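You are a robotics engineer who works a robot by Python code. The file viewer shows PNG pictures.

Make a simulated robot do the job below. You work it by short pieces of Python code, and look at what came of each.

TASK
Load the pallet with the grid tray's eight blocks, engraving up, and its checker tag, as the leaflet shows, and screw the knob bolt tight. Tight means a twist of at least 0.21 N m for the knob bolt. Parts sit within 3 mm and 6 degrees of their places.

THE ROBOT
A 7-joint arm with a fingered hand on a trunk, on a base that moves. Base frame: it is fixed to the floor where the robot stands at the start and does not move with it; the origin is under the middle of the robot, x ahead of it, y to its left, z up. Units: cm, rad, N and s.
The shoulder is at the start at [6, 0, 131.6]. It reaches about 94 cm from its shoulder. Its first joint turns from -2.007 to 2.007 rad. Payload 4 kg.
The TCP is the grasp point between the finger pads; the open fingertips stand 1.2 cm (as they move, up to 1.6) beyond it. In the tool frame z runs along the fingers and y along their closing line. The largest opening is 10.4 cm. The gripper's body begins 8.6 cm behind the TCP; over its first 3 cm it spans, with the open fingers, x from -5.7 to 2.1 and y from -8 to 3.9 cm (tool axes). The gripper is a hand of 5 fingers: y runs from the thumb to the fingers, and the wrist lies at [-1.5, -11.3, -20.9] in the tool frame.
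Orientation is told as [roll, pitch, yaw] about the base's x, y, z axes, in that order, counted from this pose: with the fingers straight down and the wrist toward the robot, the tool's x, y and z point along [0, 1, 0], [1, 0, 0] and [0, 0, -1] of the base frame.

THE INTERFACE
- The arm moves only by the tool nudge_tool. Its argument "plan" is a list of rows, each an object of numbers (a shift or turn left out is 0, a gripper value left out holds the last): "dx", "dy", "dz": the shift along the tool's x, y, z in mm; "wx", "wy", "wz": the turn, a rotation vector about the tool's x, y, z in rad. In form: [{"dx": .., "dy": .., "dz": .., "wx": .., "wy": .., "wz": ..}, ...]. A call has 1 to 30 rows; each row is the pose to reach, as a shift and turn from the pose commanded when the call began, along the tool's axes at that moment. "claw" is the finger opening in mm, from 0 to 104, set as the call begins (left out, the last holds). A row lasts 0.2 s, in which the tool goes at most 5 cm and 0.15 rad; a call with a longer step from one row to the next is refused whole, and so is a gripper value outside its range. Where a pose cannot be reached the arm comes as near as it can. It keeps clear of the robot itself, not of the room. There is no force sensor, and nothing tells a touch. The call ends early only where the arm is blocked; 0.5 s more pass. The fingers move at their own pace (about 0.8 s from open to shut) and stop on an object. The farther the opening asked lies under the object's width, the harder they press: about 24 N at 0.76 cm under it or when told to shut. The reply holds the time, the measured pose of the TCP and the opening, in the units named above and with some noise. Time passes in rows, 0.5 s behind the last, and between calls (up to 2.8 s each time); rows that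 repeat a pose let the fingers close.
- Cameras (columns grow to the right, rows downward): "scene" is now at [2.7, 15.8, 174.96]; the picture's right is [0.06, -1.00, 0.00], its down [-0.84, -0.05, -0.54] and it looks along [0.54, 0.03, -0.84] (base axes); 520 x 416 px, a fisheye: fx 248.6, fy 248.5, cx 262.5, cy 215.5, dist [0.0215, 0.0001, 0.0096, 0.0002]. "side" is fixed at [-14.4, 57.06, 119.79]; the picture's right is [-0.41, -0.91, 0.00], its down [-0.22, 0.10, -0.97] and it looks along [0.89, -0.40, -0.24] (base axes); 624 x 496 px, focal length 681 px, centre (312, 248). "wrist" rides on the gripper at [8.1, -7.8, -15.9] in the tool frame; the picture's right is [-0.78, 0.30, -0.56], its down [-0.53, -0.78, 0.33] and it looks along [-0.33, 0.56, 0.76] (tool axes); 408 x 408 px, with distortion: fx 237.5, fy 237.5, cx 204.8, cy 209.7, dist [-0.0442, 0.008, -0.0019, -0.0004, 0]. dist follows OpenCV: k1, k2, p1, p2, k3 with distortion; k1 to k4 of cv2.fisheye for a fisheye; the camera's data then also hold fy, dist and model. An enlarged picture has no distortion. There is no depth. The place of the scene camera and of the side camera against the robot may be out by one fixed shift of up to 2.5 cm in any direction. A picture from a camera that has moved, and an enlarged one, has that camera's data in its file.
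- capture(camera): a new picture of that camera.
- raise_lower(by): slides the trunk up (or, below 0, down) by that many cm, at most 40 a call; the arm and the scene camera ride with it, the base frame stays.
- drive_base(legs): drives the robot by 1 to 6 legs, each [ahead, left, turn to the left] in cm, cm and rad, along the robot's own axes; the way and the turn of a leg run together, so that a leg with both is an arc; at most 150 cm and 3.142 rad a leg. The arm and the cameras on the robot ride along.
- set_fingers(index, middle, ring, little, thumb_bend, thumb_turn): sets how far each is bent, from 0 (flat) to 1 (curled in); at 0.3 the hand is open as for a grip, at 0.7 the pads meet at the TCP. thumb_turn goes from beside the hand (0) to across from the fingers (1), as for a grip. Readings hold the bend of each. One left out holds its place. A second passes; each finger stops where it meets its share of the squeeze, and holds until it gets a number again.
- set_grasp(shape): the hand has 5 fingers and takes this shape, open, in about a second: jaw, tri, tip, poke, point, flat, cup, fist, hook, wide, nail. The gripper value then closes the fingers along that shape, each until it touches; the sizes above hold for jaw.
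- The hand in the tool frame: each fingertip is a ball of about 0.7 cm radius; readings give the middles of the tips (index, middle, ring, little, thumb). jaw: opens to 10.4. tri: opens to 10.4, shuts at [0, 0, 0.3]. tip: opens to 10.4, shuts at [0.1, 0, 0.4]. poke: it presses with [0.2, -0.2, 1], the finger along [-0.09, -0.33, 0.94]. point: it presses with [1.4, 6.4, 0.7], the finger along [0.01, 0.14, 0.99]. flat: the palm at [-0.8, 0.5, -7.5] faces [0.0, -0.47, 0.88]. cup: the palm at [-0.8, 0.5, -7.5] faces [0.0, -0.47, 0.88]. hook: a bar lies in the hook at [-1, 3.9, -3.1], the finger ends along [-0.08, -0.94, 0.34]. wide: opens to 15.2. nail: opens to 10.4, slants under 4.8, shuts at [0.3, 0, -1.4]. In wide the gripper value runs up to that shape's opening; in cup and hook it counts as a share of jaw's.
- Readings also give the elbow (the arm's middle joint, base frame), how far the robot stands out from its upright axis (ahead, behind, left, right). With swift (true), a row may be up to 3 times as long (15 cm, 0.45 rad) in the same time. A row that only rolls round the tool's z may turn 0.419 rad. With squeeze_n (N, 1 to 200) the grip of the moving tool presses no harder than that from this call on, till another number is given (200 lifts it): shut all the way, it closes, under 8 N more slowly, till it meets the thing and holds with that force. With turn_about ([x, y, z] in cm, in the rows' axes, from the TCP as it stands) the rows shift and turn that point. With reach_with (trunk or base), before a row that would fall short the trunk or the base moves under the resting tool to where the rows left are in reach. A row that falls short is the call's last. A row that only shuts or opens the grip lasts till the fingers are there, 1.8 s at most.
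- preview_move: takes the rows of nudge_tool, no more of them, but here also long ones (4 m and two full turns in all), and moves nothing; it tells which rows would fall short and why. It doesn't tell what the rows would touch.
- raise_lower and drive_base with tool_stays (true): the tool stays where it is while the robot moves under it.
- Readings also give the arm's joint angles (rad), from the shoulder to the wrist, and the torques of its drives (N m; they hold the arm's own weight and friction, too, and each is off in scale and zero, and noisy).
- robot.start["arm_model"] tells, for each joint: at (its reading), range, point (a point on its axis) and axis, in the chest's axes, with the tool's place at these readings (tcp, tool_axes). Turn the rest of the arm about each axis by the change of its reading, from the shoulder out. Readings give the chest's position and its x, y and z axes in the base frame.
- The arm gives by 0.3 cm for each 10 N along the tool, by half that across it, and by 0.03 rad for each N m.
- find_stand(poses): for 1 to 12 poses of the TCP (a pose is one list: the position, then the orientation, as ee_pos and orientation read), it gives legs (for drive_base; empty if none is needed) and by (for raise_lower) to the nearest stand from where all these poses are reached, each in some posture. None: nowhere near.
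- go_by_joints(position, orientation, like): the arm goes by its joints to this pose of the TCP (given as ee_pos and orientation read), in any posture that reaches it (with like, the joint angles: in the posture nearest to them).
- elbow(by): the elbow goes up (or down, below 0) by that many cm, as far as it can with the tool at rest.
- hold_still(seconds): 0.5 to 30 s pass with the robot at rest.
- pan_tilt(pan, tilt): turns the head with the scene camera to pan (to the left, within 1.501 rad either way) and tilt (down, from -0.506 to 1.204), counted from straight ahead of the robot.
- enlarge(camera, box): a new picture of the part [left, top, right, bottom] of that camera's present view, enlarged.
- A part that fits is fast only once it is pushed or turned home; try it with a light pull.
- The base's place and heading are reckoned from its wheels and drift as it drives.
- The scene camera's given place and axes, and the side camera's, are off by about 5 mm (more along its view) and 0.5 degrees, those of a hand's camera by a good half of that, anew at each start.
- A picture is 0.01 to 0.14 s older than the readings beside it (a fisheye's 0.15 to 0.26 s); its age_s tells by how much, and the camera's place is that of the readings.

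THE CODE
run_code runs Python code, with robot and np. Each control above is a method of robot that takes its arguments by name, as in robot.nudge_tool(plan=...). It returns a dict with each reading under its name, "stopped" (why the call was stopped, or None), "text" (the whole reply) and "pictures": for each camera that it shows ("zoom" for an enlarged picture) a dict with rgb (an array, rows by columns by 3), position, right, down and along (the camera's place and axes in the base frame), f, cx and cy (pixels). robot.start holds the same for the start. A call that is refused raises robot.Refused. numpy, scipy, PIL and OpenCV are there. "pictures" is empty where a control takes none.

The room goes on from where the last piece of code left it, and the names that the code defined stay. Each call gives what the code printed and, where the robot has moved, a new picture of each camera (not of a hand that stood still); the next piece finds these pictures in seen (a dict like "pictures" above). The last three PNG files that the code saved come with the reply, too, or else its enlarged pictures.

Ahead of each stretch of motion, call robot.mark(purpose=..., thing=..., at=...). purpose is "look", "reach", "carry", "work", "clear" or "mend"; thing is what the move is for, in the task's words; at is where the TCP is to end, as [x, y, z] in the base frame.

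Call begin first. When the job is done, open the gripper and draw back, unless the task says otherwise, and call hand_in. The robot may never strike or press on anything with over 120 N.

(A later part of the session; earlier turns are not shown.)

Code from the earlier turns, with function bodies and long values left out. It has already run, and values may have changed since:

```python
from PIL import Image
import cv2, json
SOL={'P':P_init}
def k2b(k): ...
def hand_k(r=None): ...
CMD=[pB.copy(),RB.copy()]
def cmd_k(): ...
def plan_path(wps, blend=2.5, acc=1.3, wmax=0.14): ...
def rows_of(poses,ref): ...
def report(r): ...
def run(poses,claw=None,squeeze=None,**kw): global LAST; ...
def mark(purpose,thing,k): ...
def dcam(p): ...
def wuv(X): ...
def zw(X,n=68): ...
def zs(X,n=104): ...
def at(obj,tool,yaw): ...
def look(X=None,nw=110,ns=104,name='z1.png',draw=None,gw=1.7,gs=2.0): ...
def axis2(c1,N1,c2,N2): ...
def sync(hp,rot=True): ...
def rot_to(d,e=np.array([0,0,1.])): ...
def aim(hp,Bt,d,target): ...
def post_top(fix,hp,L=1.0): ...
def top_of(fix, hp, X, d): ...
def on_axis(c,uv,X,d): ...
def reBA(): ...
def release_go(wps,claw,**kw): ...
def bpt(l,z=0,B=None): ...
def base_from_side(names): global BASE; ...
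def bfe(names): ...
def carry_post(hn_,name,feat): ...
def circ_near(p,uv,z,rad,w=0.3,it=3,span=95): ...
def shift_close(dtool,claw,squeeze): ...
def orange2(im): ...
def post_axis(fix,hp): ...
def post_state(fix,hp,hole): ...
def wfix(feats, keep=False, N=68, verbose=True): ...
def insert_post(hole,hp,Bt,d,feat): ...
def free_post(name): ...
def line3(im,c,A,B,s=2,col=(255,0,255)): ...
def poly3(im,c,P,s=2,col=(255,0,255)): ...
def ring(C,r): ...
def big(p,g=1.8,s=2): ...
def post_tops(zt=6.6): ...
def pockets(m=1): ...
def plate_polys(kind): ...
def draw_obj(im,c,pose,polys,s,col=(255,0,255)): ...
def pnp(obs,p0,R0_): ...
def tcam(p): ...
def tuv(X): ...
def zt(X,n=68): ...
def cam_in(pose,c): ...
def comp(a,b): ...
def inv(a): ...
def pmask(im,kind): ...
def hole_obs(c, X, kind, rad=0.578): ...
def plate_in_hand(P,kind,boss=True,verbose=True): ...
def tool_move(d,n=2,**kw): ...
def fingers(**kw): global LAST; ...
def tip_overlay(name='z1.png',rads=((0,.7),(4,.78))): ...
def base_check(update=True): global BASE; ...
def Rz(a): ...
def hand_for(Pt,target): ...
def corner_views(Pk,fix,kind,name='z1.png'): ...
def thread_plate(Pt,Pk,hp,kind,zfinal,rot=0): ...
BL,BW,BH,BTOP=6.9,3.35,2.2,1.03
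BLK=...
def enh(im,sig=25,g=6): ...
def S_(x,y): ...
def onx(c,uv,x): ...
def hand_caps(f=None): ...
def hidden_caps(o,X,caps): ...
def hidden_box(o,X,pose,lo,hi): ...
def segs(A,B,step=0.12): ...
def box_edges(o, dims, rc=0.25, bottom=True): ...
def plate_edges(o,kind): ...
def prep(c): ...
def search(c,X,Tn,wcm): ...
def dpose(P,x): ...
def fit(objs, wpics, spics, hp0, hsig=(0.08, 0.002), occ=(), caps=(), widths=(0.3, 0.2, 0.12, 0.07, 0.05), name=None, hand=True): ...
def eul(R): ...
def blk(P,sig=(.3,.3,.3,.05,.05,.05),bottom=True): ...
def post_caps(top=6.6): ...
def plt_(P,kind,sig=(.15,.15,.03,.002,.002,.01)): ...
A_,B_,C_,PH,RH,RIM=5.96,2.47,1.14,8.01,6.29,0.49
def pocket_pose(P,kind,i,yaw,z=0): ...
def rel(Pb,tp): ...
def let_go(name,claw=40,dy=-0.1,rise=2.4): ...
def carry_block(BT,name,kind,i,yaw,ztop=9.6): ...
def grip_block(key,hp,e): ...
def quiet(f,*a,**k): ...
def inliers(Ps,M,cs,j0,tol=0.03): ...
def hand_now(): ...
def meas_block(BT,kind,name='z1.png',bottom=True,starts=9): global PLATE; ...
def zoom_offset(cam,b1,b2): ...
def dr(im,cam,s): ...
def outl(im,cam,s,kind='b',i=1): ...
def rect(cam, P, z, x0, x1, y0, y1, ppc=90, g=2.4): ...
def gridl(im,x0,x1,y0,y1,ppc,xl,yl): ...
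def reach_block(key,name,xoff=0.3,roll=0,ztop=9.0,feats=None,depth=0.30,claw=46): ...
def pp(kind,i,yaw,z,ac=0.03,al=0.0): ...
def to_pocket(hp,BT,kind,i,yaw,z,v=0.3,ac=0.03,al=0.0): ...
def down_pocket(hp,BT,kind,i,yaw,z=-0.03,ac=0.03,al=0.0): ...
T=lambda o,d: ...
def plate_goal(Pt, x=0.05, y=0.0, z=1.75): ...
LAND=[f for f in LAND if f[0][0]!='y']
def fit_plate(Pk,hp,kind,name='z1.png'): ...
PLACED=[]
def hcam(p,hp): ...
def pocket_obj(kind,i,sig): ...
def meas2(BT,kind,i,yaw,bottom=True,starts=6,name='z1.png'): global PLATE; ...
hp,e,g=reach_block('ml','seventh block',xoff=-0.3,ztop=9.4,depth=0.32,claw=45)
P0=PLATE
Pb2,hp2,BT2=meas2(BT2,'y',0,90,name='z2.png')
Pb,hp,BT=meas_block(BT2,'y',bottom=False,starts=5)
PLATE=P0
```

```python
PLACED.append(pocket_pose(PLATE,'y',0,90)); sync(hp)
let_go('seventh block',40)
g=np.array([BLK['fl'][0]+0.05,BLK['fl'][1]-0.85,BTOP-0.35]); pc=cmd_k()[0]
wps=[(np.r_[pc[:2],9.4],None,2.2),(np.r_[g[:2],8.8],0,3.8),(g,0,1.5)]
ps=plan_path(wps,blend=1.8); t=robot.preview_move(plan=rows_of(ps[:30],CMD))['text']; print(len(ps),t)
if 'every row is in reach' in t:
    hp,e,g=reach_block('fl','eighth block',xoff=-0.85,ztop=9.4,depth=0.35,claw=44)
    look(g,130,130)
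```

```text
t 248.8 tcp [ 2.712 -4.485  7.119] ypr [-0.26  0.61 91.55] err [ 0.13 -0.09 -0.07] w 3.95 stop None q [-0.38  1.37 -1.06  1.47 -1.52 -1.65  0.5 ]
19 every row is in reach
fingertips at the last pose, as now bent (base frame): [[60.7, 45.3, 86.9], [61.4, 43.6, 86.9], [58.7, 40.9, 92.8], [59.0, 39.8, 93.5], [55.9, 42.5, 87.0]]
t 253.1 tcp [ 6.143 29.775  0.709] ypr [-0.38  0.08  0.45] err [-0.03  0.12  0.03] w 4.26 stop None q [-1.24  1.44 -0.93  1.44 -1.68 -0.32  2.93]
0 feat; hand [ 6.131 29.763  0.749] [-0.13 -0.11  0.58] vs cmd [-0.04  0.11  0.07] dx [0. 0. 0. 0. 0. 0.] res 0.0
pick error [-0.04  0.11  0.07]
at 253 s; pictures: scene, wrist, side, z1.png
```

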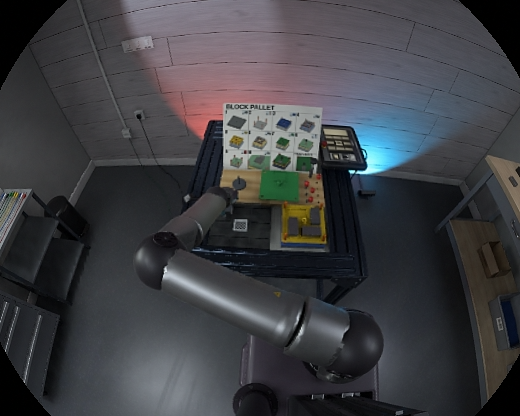

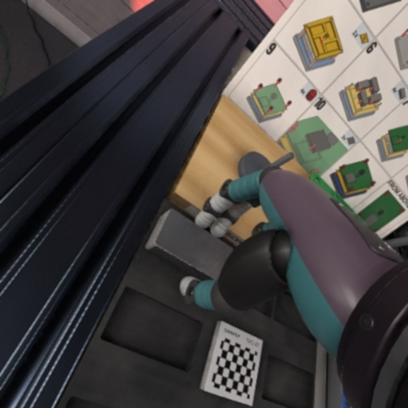

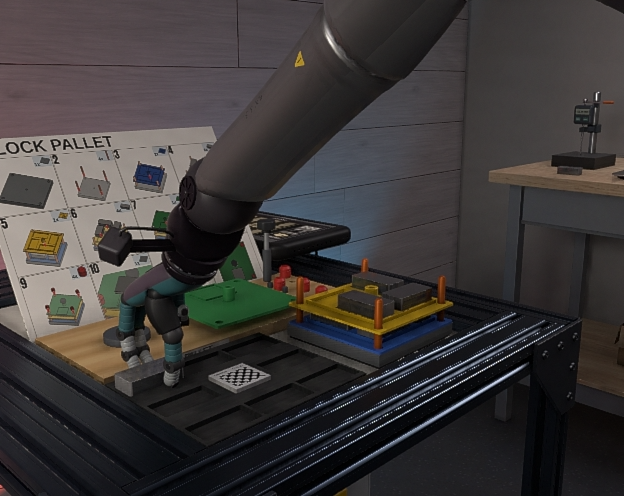

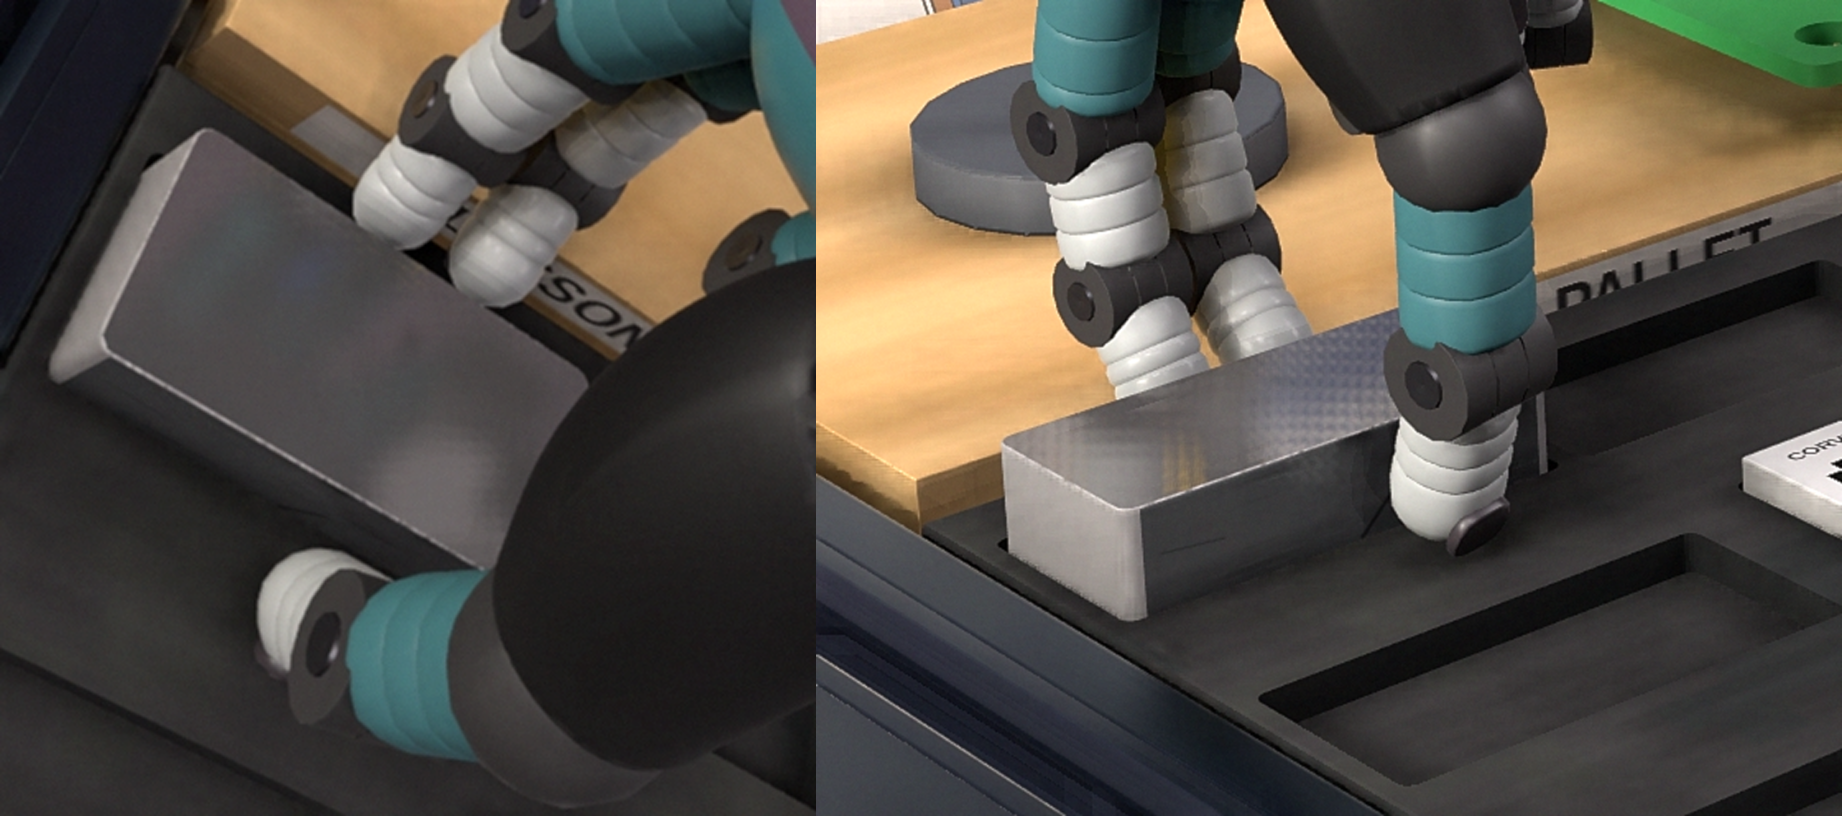

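```python
e[1]=0.0
BT=grip_block('fl',hp,e)
Pb,hp,BT=carry_block(BT,'eighth block','y',3,0,ztop=9.8)
PLATE=P0
Pb2,hp2,BT2=meas2(BT,'y',3,0,name='z2.png')
```

```text
t 254.8 tcp [ 6.113 29.754  0.629] ypr [-0.38  0.08  0.45] err [-0.06 -0.01 -0.05] w 2.49 stop None q [-1.24  1.44 -0.92  1.44 -1.68 -0.32  2.92]
[[0.93, 2.07, 0.38], [-0.85, 2.11, 0.38]] [0.03, -2.22, 0.37]
t 259.1 tcp [4.167 1.197 5.75 ] ypr [-0.55 -0.38  0.91] err [ 0.11 -0.17  0.02] w 2.44 stop None q [-0.89  1.31 -1.04  1.95 -0.82 -0.77  1.6 ]
[[0.93, 2.07, 0.38], [-0.85, 2.11, 0.38]] [0.03, -2.22, 0.37]
landmarks 4 scores [226, 225, 224, 223, 223, 221, 220, 218, 139]
c0 o0 n156 0.007; c0 o1 n79 0.013; c1 o0 n155 0.028; c1 o1 n222 0.014; c2 o0 n145 0.006; c2 o1 n184 0.006; c3 o0 n149 0.009; c3 o1 n304 0.009
plate [-0.151 -0.331  2.865] 0.12 hand-cmd [ 0.02 -0.28 -0.02] block in hand [0.796 0.03  1.91 ] turned [ 0.63 -1.12 -0.99]
  block vs pocket: across 0.119 along -0.218 height 0.919, angles [-1.24  0.27  1.2 ]
plate [-0.144 -0.331  2.847] fit wanted [-0.015  0.001  0.018]
  block vs pocket: across 0.113 along -0.227 height 0.950, angles [-1.12  0.37  1.1 ]
local: side [ 0.037 -0.08   0.002] 54 wrist [ 0.029 -0.023  0.011] 75
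  block vs pocket: across 0.121 along -0.183 height 0.925, angles [-1.04  0.15  1.2 ]
hand-cmd [ 0.02 -0.23 -0.01] block in hand [0.781 0.041 1.943]
at 259 s; pictures: scene, wrist, side, z1.png, z2.png
```

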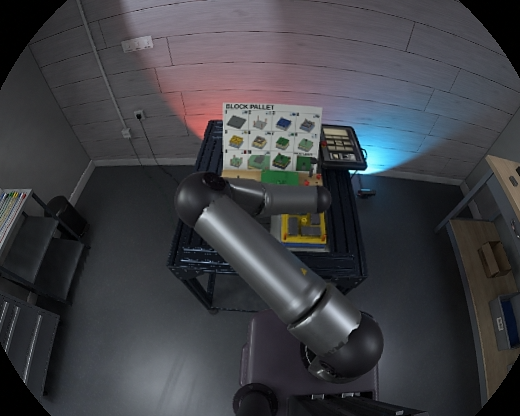

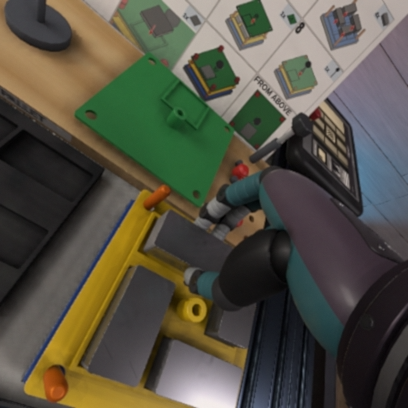

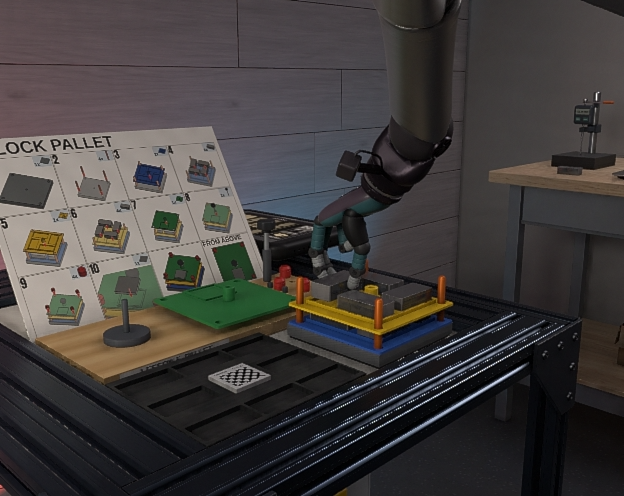

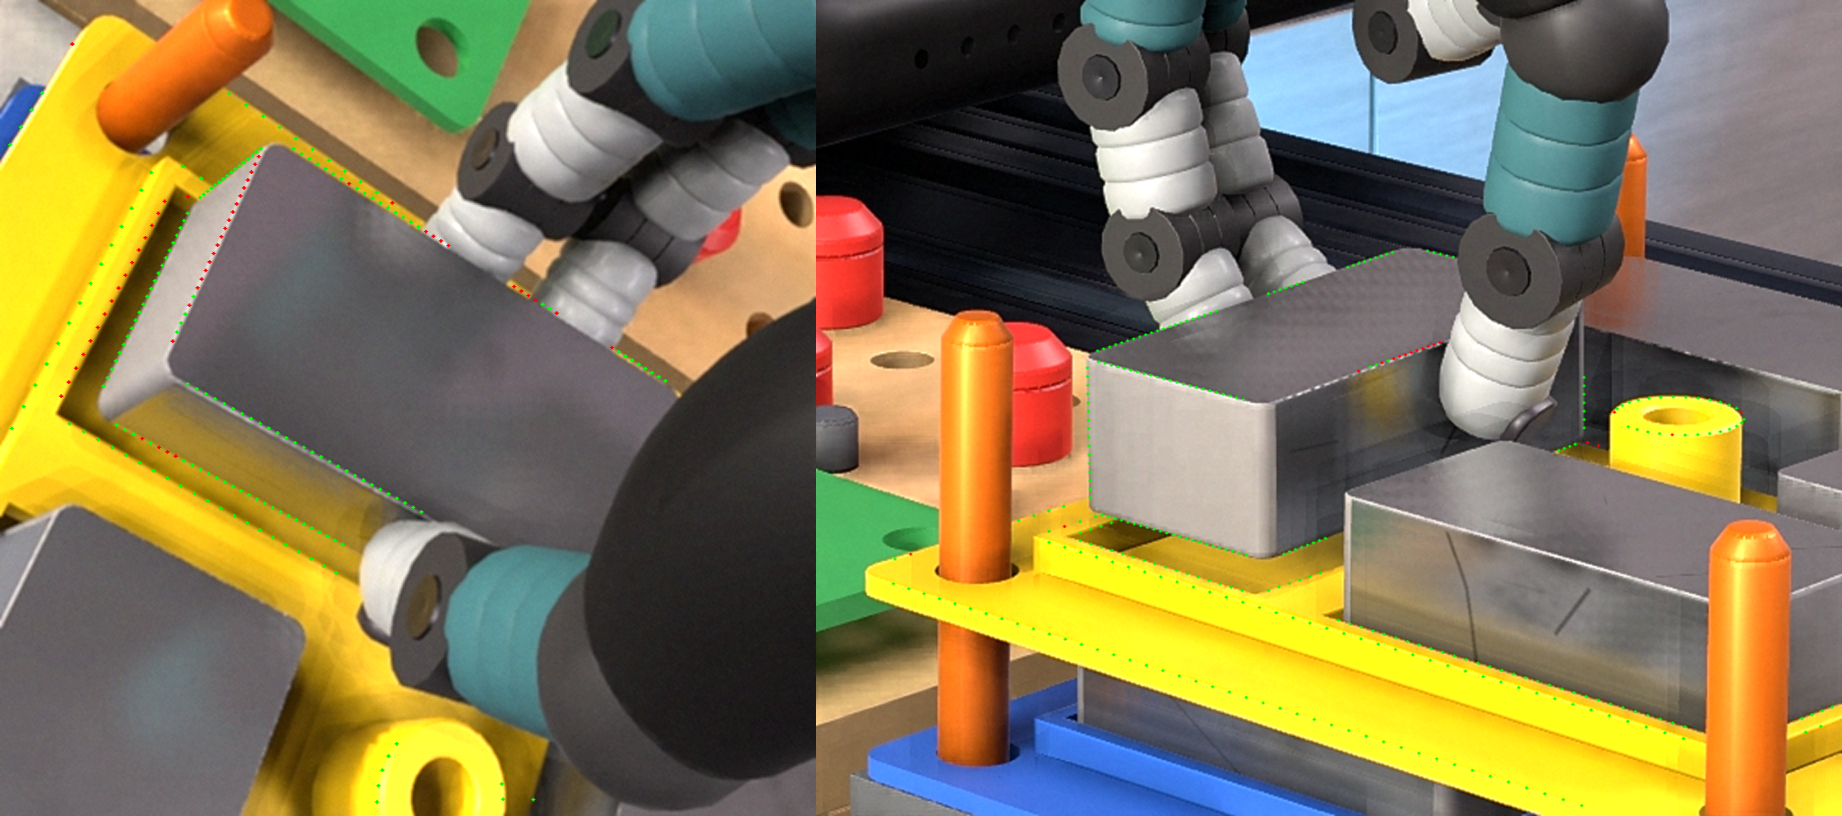

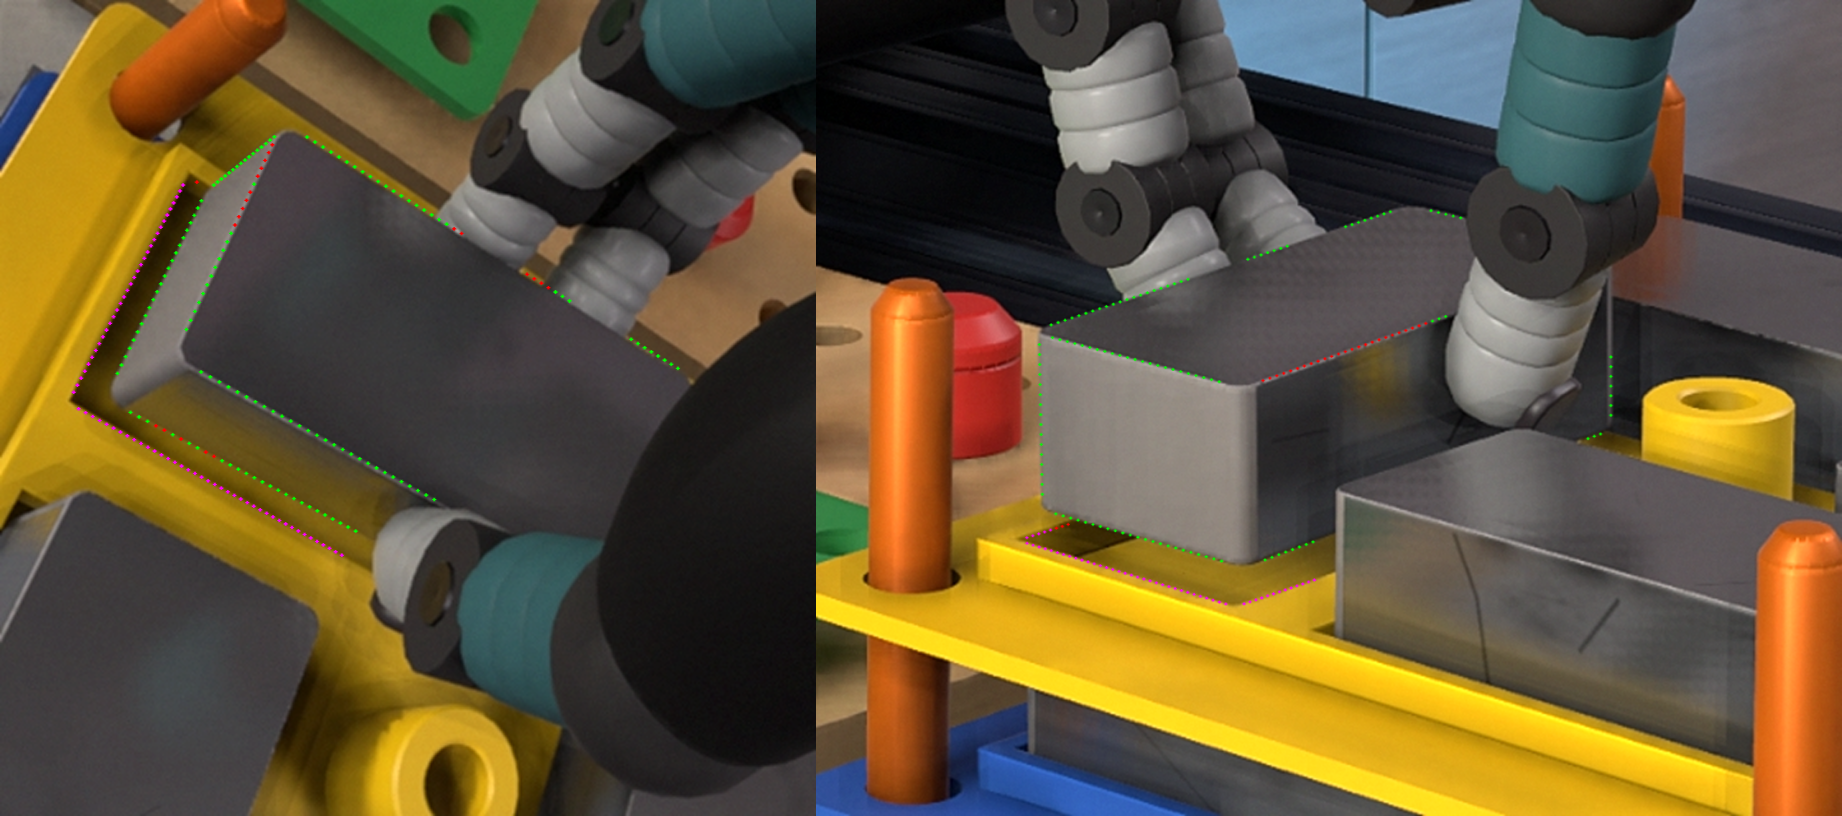

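```python
to_pocket(hp2,BT2,'y',3,0,RIM+0.19,ac=0.03)
P0=PLATE
Pb2,hp2,BT2=meas2(BT2,'y',3,0,name='z2.png')
```

```text
t 259.8 tcp [4.028 1.367 5.3  ] ypr [ 0.53 -0.26 -0.01] err [ 0.06  0.07 -0.16] w 2.49 stop None q [-0.88  1.31 -1.02  1.95 -0.81 -0.76  1.62]
plate [-0.146 -0.323  2.847] fit wanted [-0.004  0.016  0.019]
  block vs pocket: across 0.041 along -0.025 height 0.640, angles [ 0.04 -0.55 -0.54]
local: side [ 0.038 -0.058  0.001] 47 wrist [ 0.024  0.068 -0.007] 70
  block vs pocket: across 0.024 along 0.115 height 0.637, angles [ 0.45 -0.5  -0.3 ]
hand-cmd [ 0.05  0.08 -0.11] block in hand [ 0.822 -0.006  1.872]
at 260 s; pictures: scene, wrist, side, z1.png, z2.png
```

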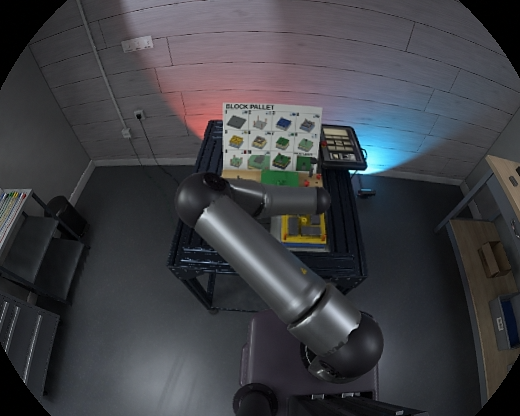

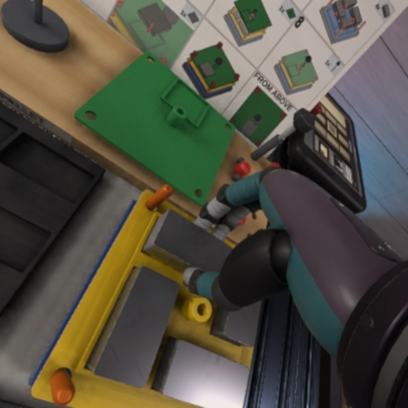

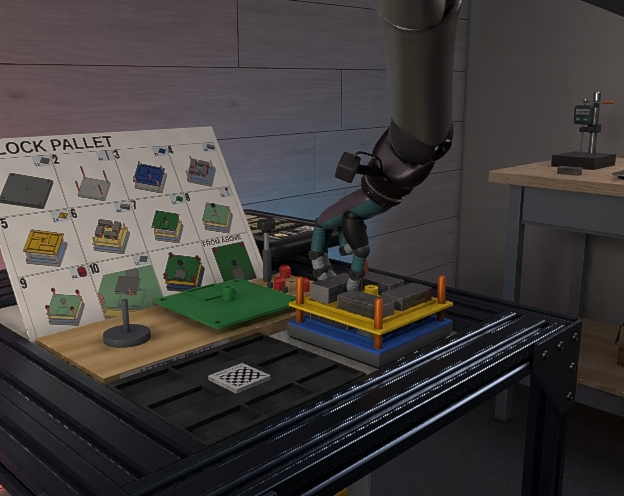

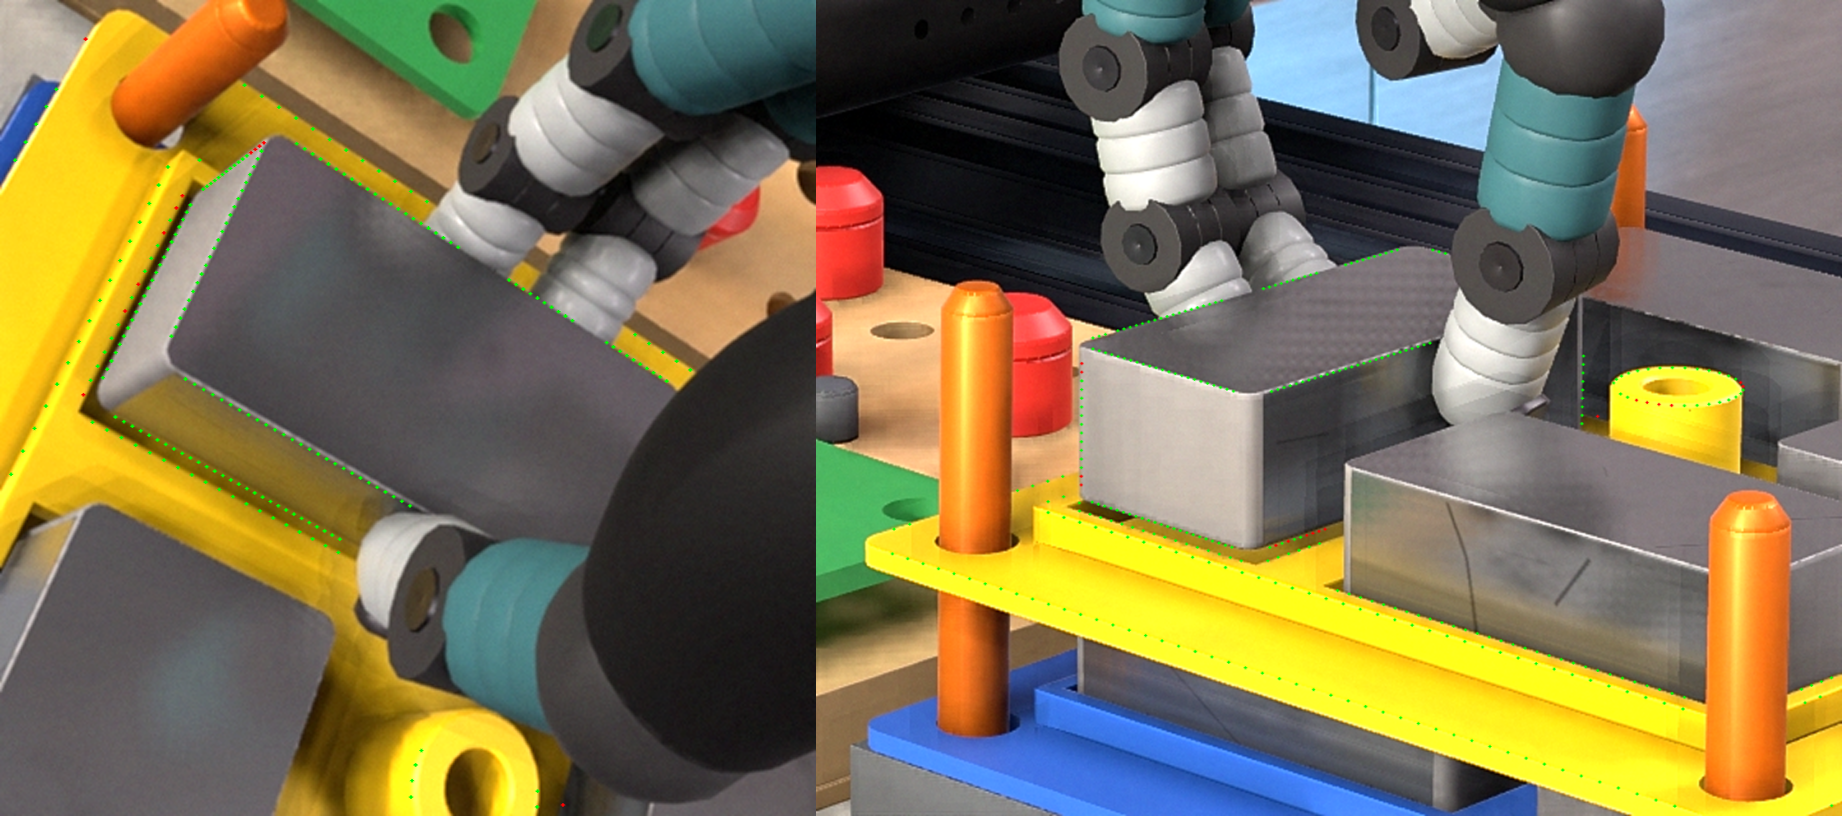

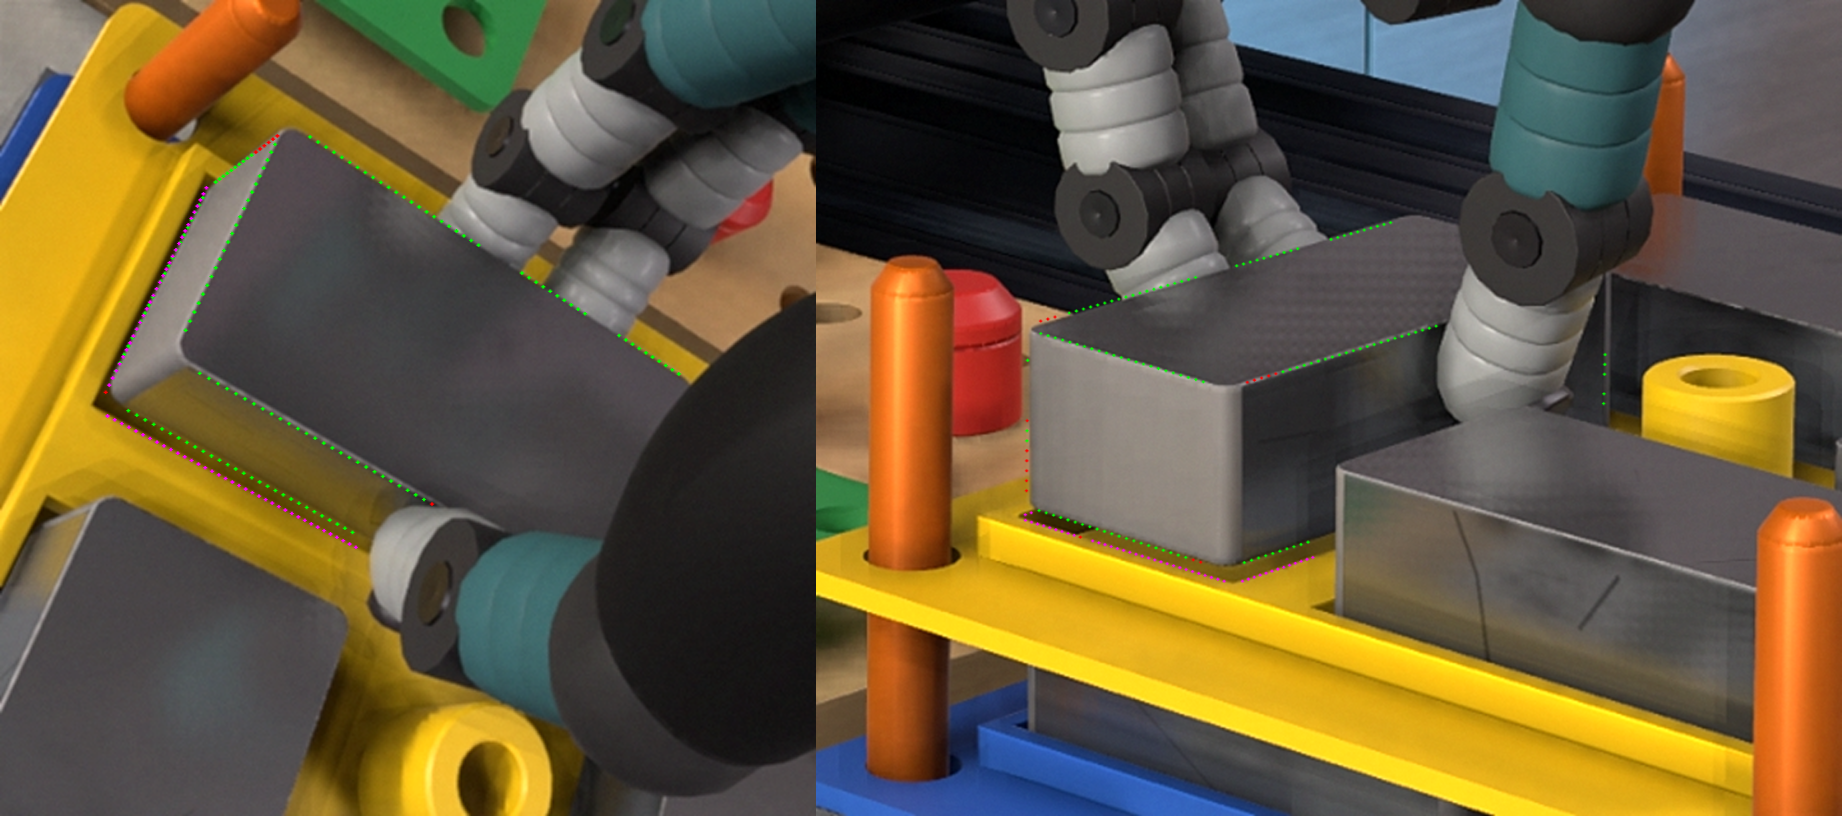

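```python
pc,Rc=cmd_k(); Rn=Rz(np.radians(0.3))@Rc
r=run([(k2b(pc-[0,0,z]),SOL['Rk']@Rn) for z in (0.1,0.3,0.52,0.66)])
Pb,hp,BT=meas_block(BT2,'y',bottom=False,starts=5); q=rel(Pb,pocket_pose(PLATE,'y',3,0)); PLATE=P0
```

```text
t 261.0 tcp [4.048 1.392 4.67 ] ypr [ 0.53 -0.26 -0.01] err [ 0.08  0.1  -0.13] w 2.48 stop None q [-0.88  1.34 -1.02  1.94 -0.79 -0.78  1.62]
landmarks 2 scores [155, 154, 153, 153, 153]
c0 o0 n100 0.015; c0 o1 n80 0.012; c1 o0 n99 0.025; c1 o1 n255 0.013; c2 o0 n105 0.010; c2 o1 n191 0.006; c3 o0 n100 0.010; c3 o1 n302 0.009
plate [-0.14  -0.303  2.844] 0.45 hand-cmd [ 0.01 -0.02 -0.08] block in hand [0.778 0.078 1.953] turned [ 0.04 -0.3   1.2 ]
  block vs pocket: across 0.068 along -0.062 height -0.071, angles [ 0.32 -0.43 -1.68]
at 261 s; pictures: scene, wrist, side, z1.png
```

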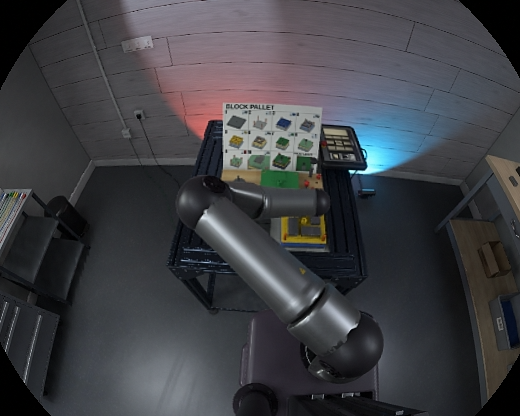

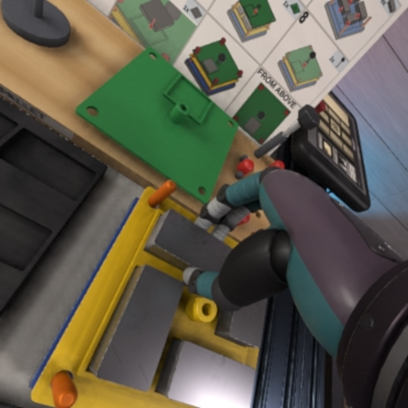

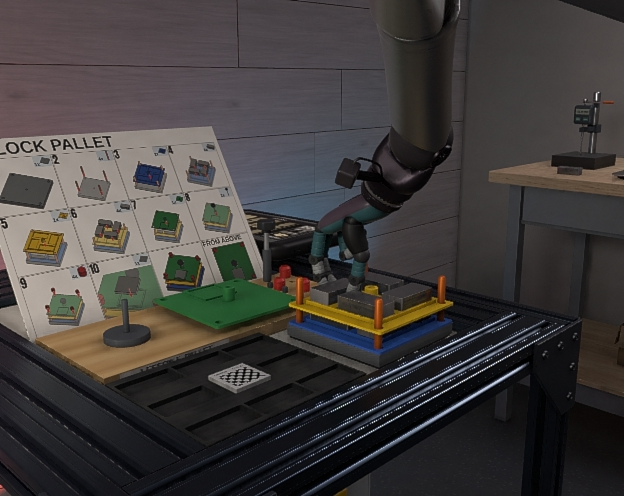

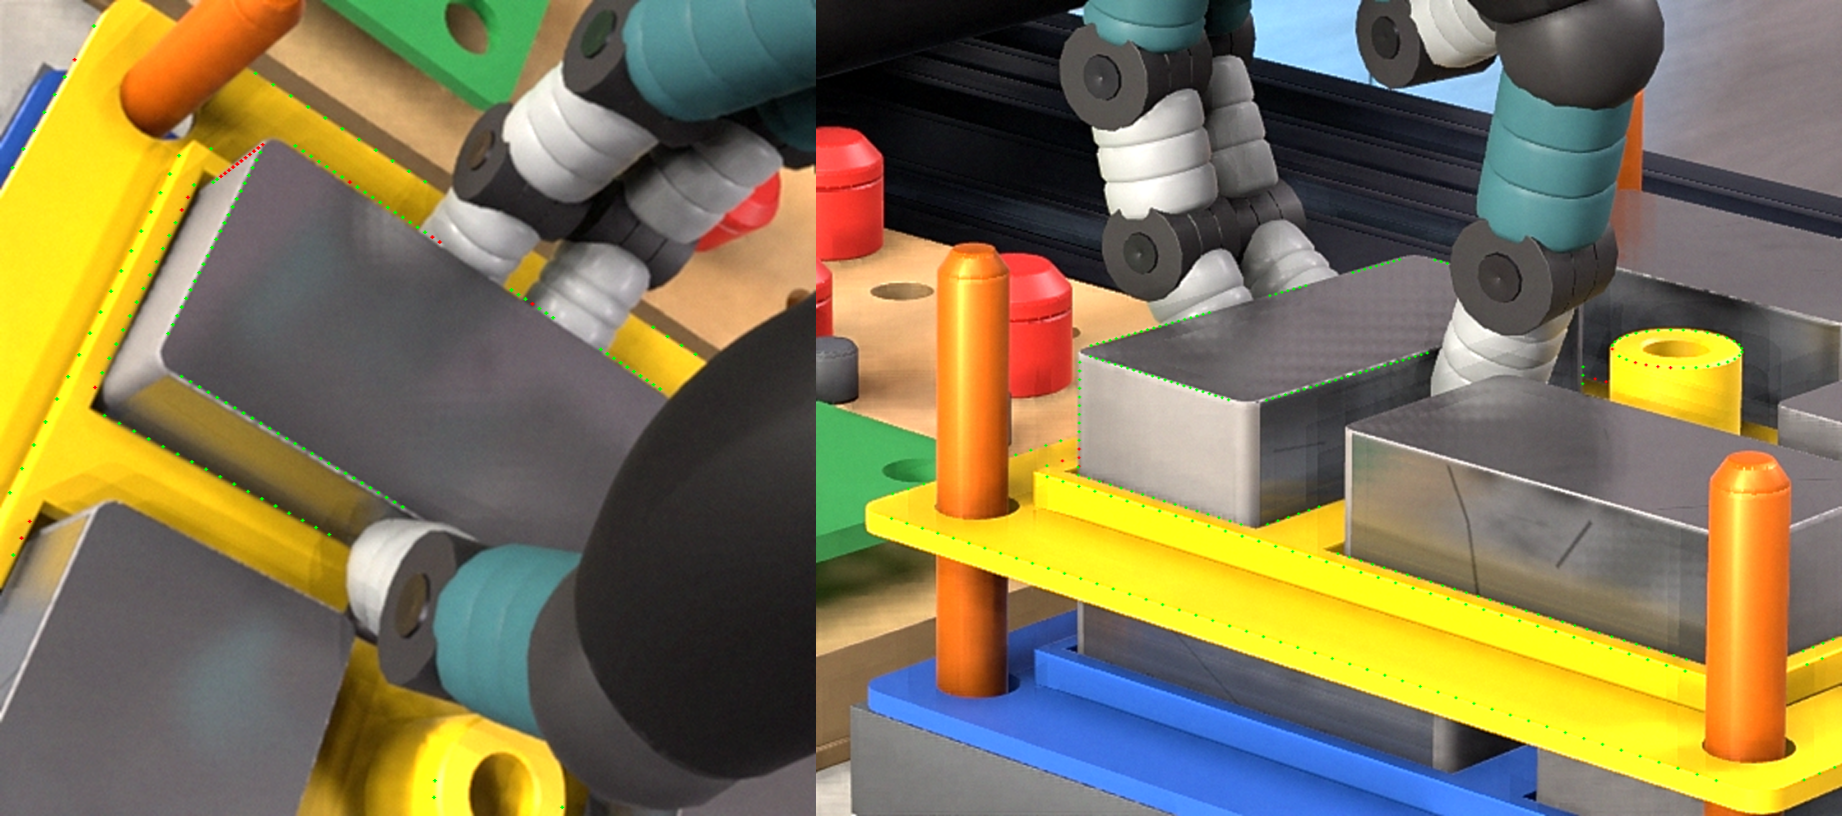

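```python
PLACED.append(pocket_pose(PLATE,'y',3,0)); PLATE_Y=PLATE; sync(hp)
GP=(np.mean([SOL['P'][k] for k in ('gFL','gFR','gNL','gNR')],0),Rz(np.radians(-1.3))); print(GP[0])
gy=at(GP[0],[0.05,0,1.5],-91)
let_go('eighth block',40,dy=0.1); pc=cmd_k()[0]
mark('reach','green lid',gy)
wps=[(np.r_[pc[:2],9.3],None,2.2),(np.r_[gy[:2],8.6],-91,3.8),(gy+[0,0,3.8],-91,1.5)]
ps=plan_path(wps,blend=1.8); t=robot.preview_move(plan=rows_of(ps[:30],CMD))['text']; print(len(ps),t)
assert 'every row is in reach' in t
r=run(ps)
LAST=robot.set_grasp(shape='tip'); report(LAST)
Pt=plate_in_hand(comp(inv(hand_k()),GP),'g',boss=True)
print(comp(hand_k(),Pt)[0], LAST['fingertips'])
look(GP[0]+[2,0,1],170,130)
```

```text
[19.401  8.717  1.019]
t 262.9 tcp [4.072 1.425 7.   ] ypr [ 0.65 -0.26 -0.01] err [-0.01  0.15 -0.13] w 3.89 stop None q [-0.89  1.27 -1.05  1.96 -0.87 -0.76  1.64]
15 every row is in reach
fingertips at the last pose, as now bent (base frame): [[80.0, 26.4, 92.4], [78.3, 25.8, 92.5], [75.7, 28.5, 98.5], [74.6, 28.2, 99.1], [77.3, 31.3, 92.6]]
t 266.8 tcp [19.278  9.002  6.436] ypr [ -0.25   0.19 -90.88] err [-0.08  0.29  0.12] w 3.89 stop None q [-0.39  1.47 -0.17  0.5  -0.43  1.44  2.04]
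t 267.7 tcp [19.351  8.857  6.366] ypr [ -0.14   0.08 -90.77] err [-0.01  0.14  0.05] w 9.31 stop None q [-0.39  1.46 -0.17  0.5  -0.43  1.44  2.05]
(1, 1) 0.577 0.001 True
(1, -1) 0.581 0.003 True
(-1, -1) 0.673 0.07 False
(-1, 1) 0.57 0.006 True
boss 0.462 0.004 True
4 obs, res 0.2 centre in tool [0.079 0.064 5.33 ] normal [-0.005 -0.    -1.   ] boss at tips [0.054 0.063]
[19.394  8.809  1.036] [[0.09, 5.78, 0.36], [-0.92, -0.31, -4.4], [-2.5, -0.62, -5.63], [-3.61, -0.8, -6.2], [0.05, -5.91, 0.23]]
at 275 s; pictures: scene, wrist, side, z1.png
```

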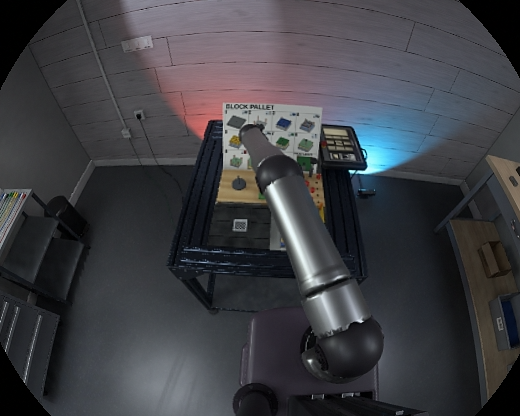

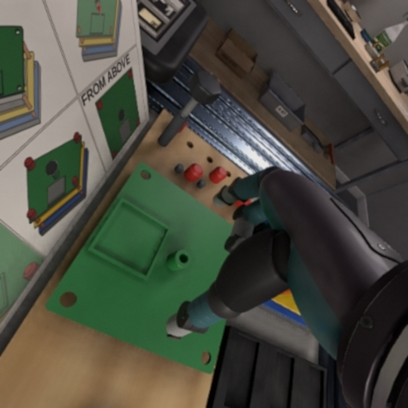

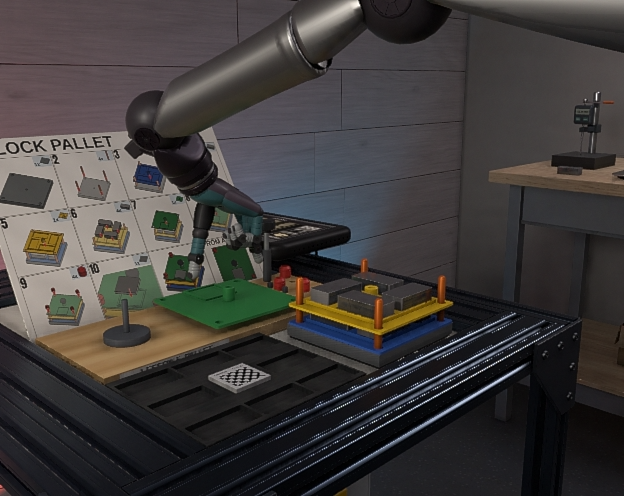

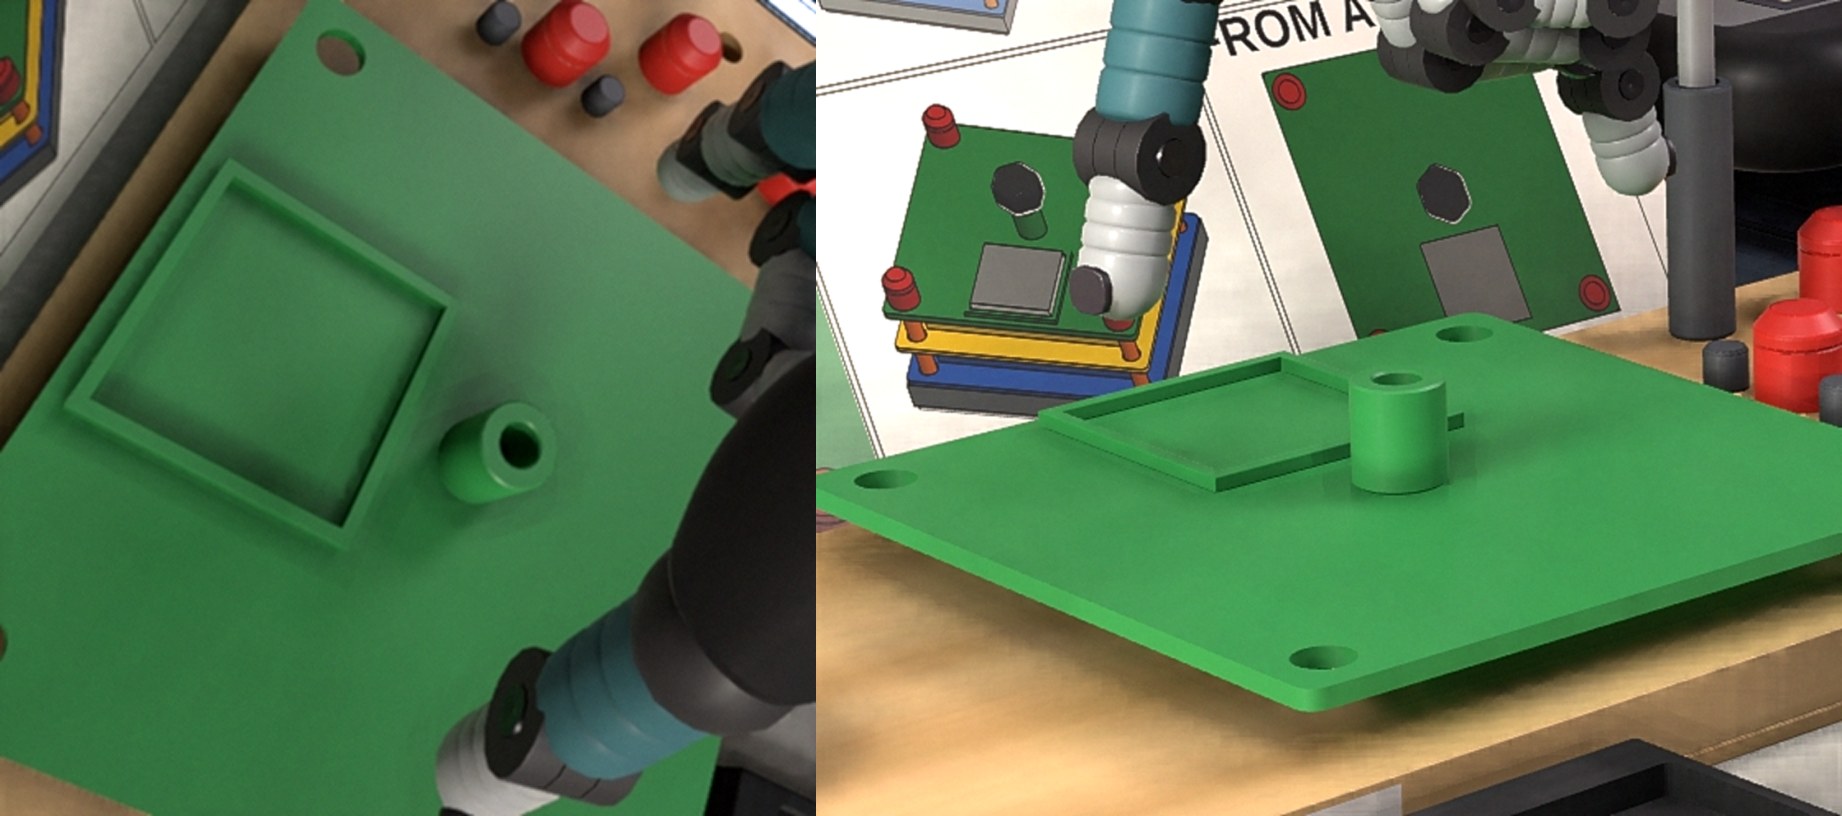

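```python
fix,hp=wfix(LAND+[('gB',0.45,'near')],verbose=True)
Pg=comp(hp,Pt); print(Pg[0],eul(Pg[1]))
KW=fix(zw([26.2,-4.85,8.5],68)); KS=dcam(zs([26.2,-4.85,7.5],60)); KW2=fix(zw([26.2,-4.85,5],110))
Image.fromarray(np.hstack([big(KW,3.5),cv2.resize(big(KS,3.5),(1026,816))])).save('z1.png')
PW=fix(zw(Pg[0]+[4.5,0,0.2],110)); PS=dcam(zs(Pg[0]+[4,0,0.3],90))
ims=[]
for z in (0.3,):
  for c in (PW,PS):
    im=rect(c,Pg,z,0.5,8.5,-4,4,100,2.2); gridl(im,0.5,8.5,-4,4,100,[2,3,7,8],[-3,-2.5,2.5,3]); ims.append(im)
Image.fromarray(np.hstack(ims)).save('z2.png')
Image.fromarray(big(KW2,3.0)).save('z3.png')
```

```text
gNL [0.4 2.2] 0.566 0.006 True
gNR [-4.   1.6] 0.681 0.077 False
gFL [2.1 9.3] 0.574 0.002 True
gFR [-0.1  9.6] 0.578 0.001 True
gB [-0.3  5.9] 0.452 0.003 True
4 feat; hand [19.327  8.762  6.289] [  0.02  -0.01 -90.77] vs cmd [-0.03  0.05 -0.03] dx [ 0.028 -0.071  0.026 -0.001 -0.001 -0.002] res 1.3
[19.384  8.705  0.959] [ 0.08 -0.06 -1.34]
at 291 s; pictures: z1.png, z2.png, z3.png
```

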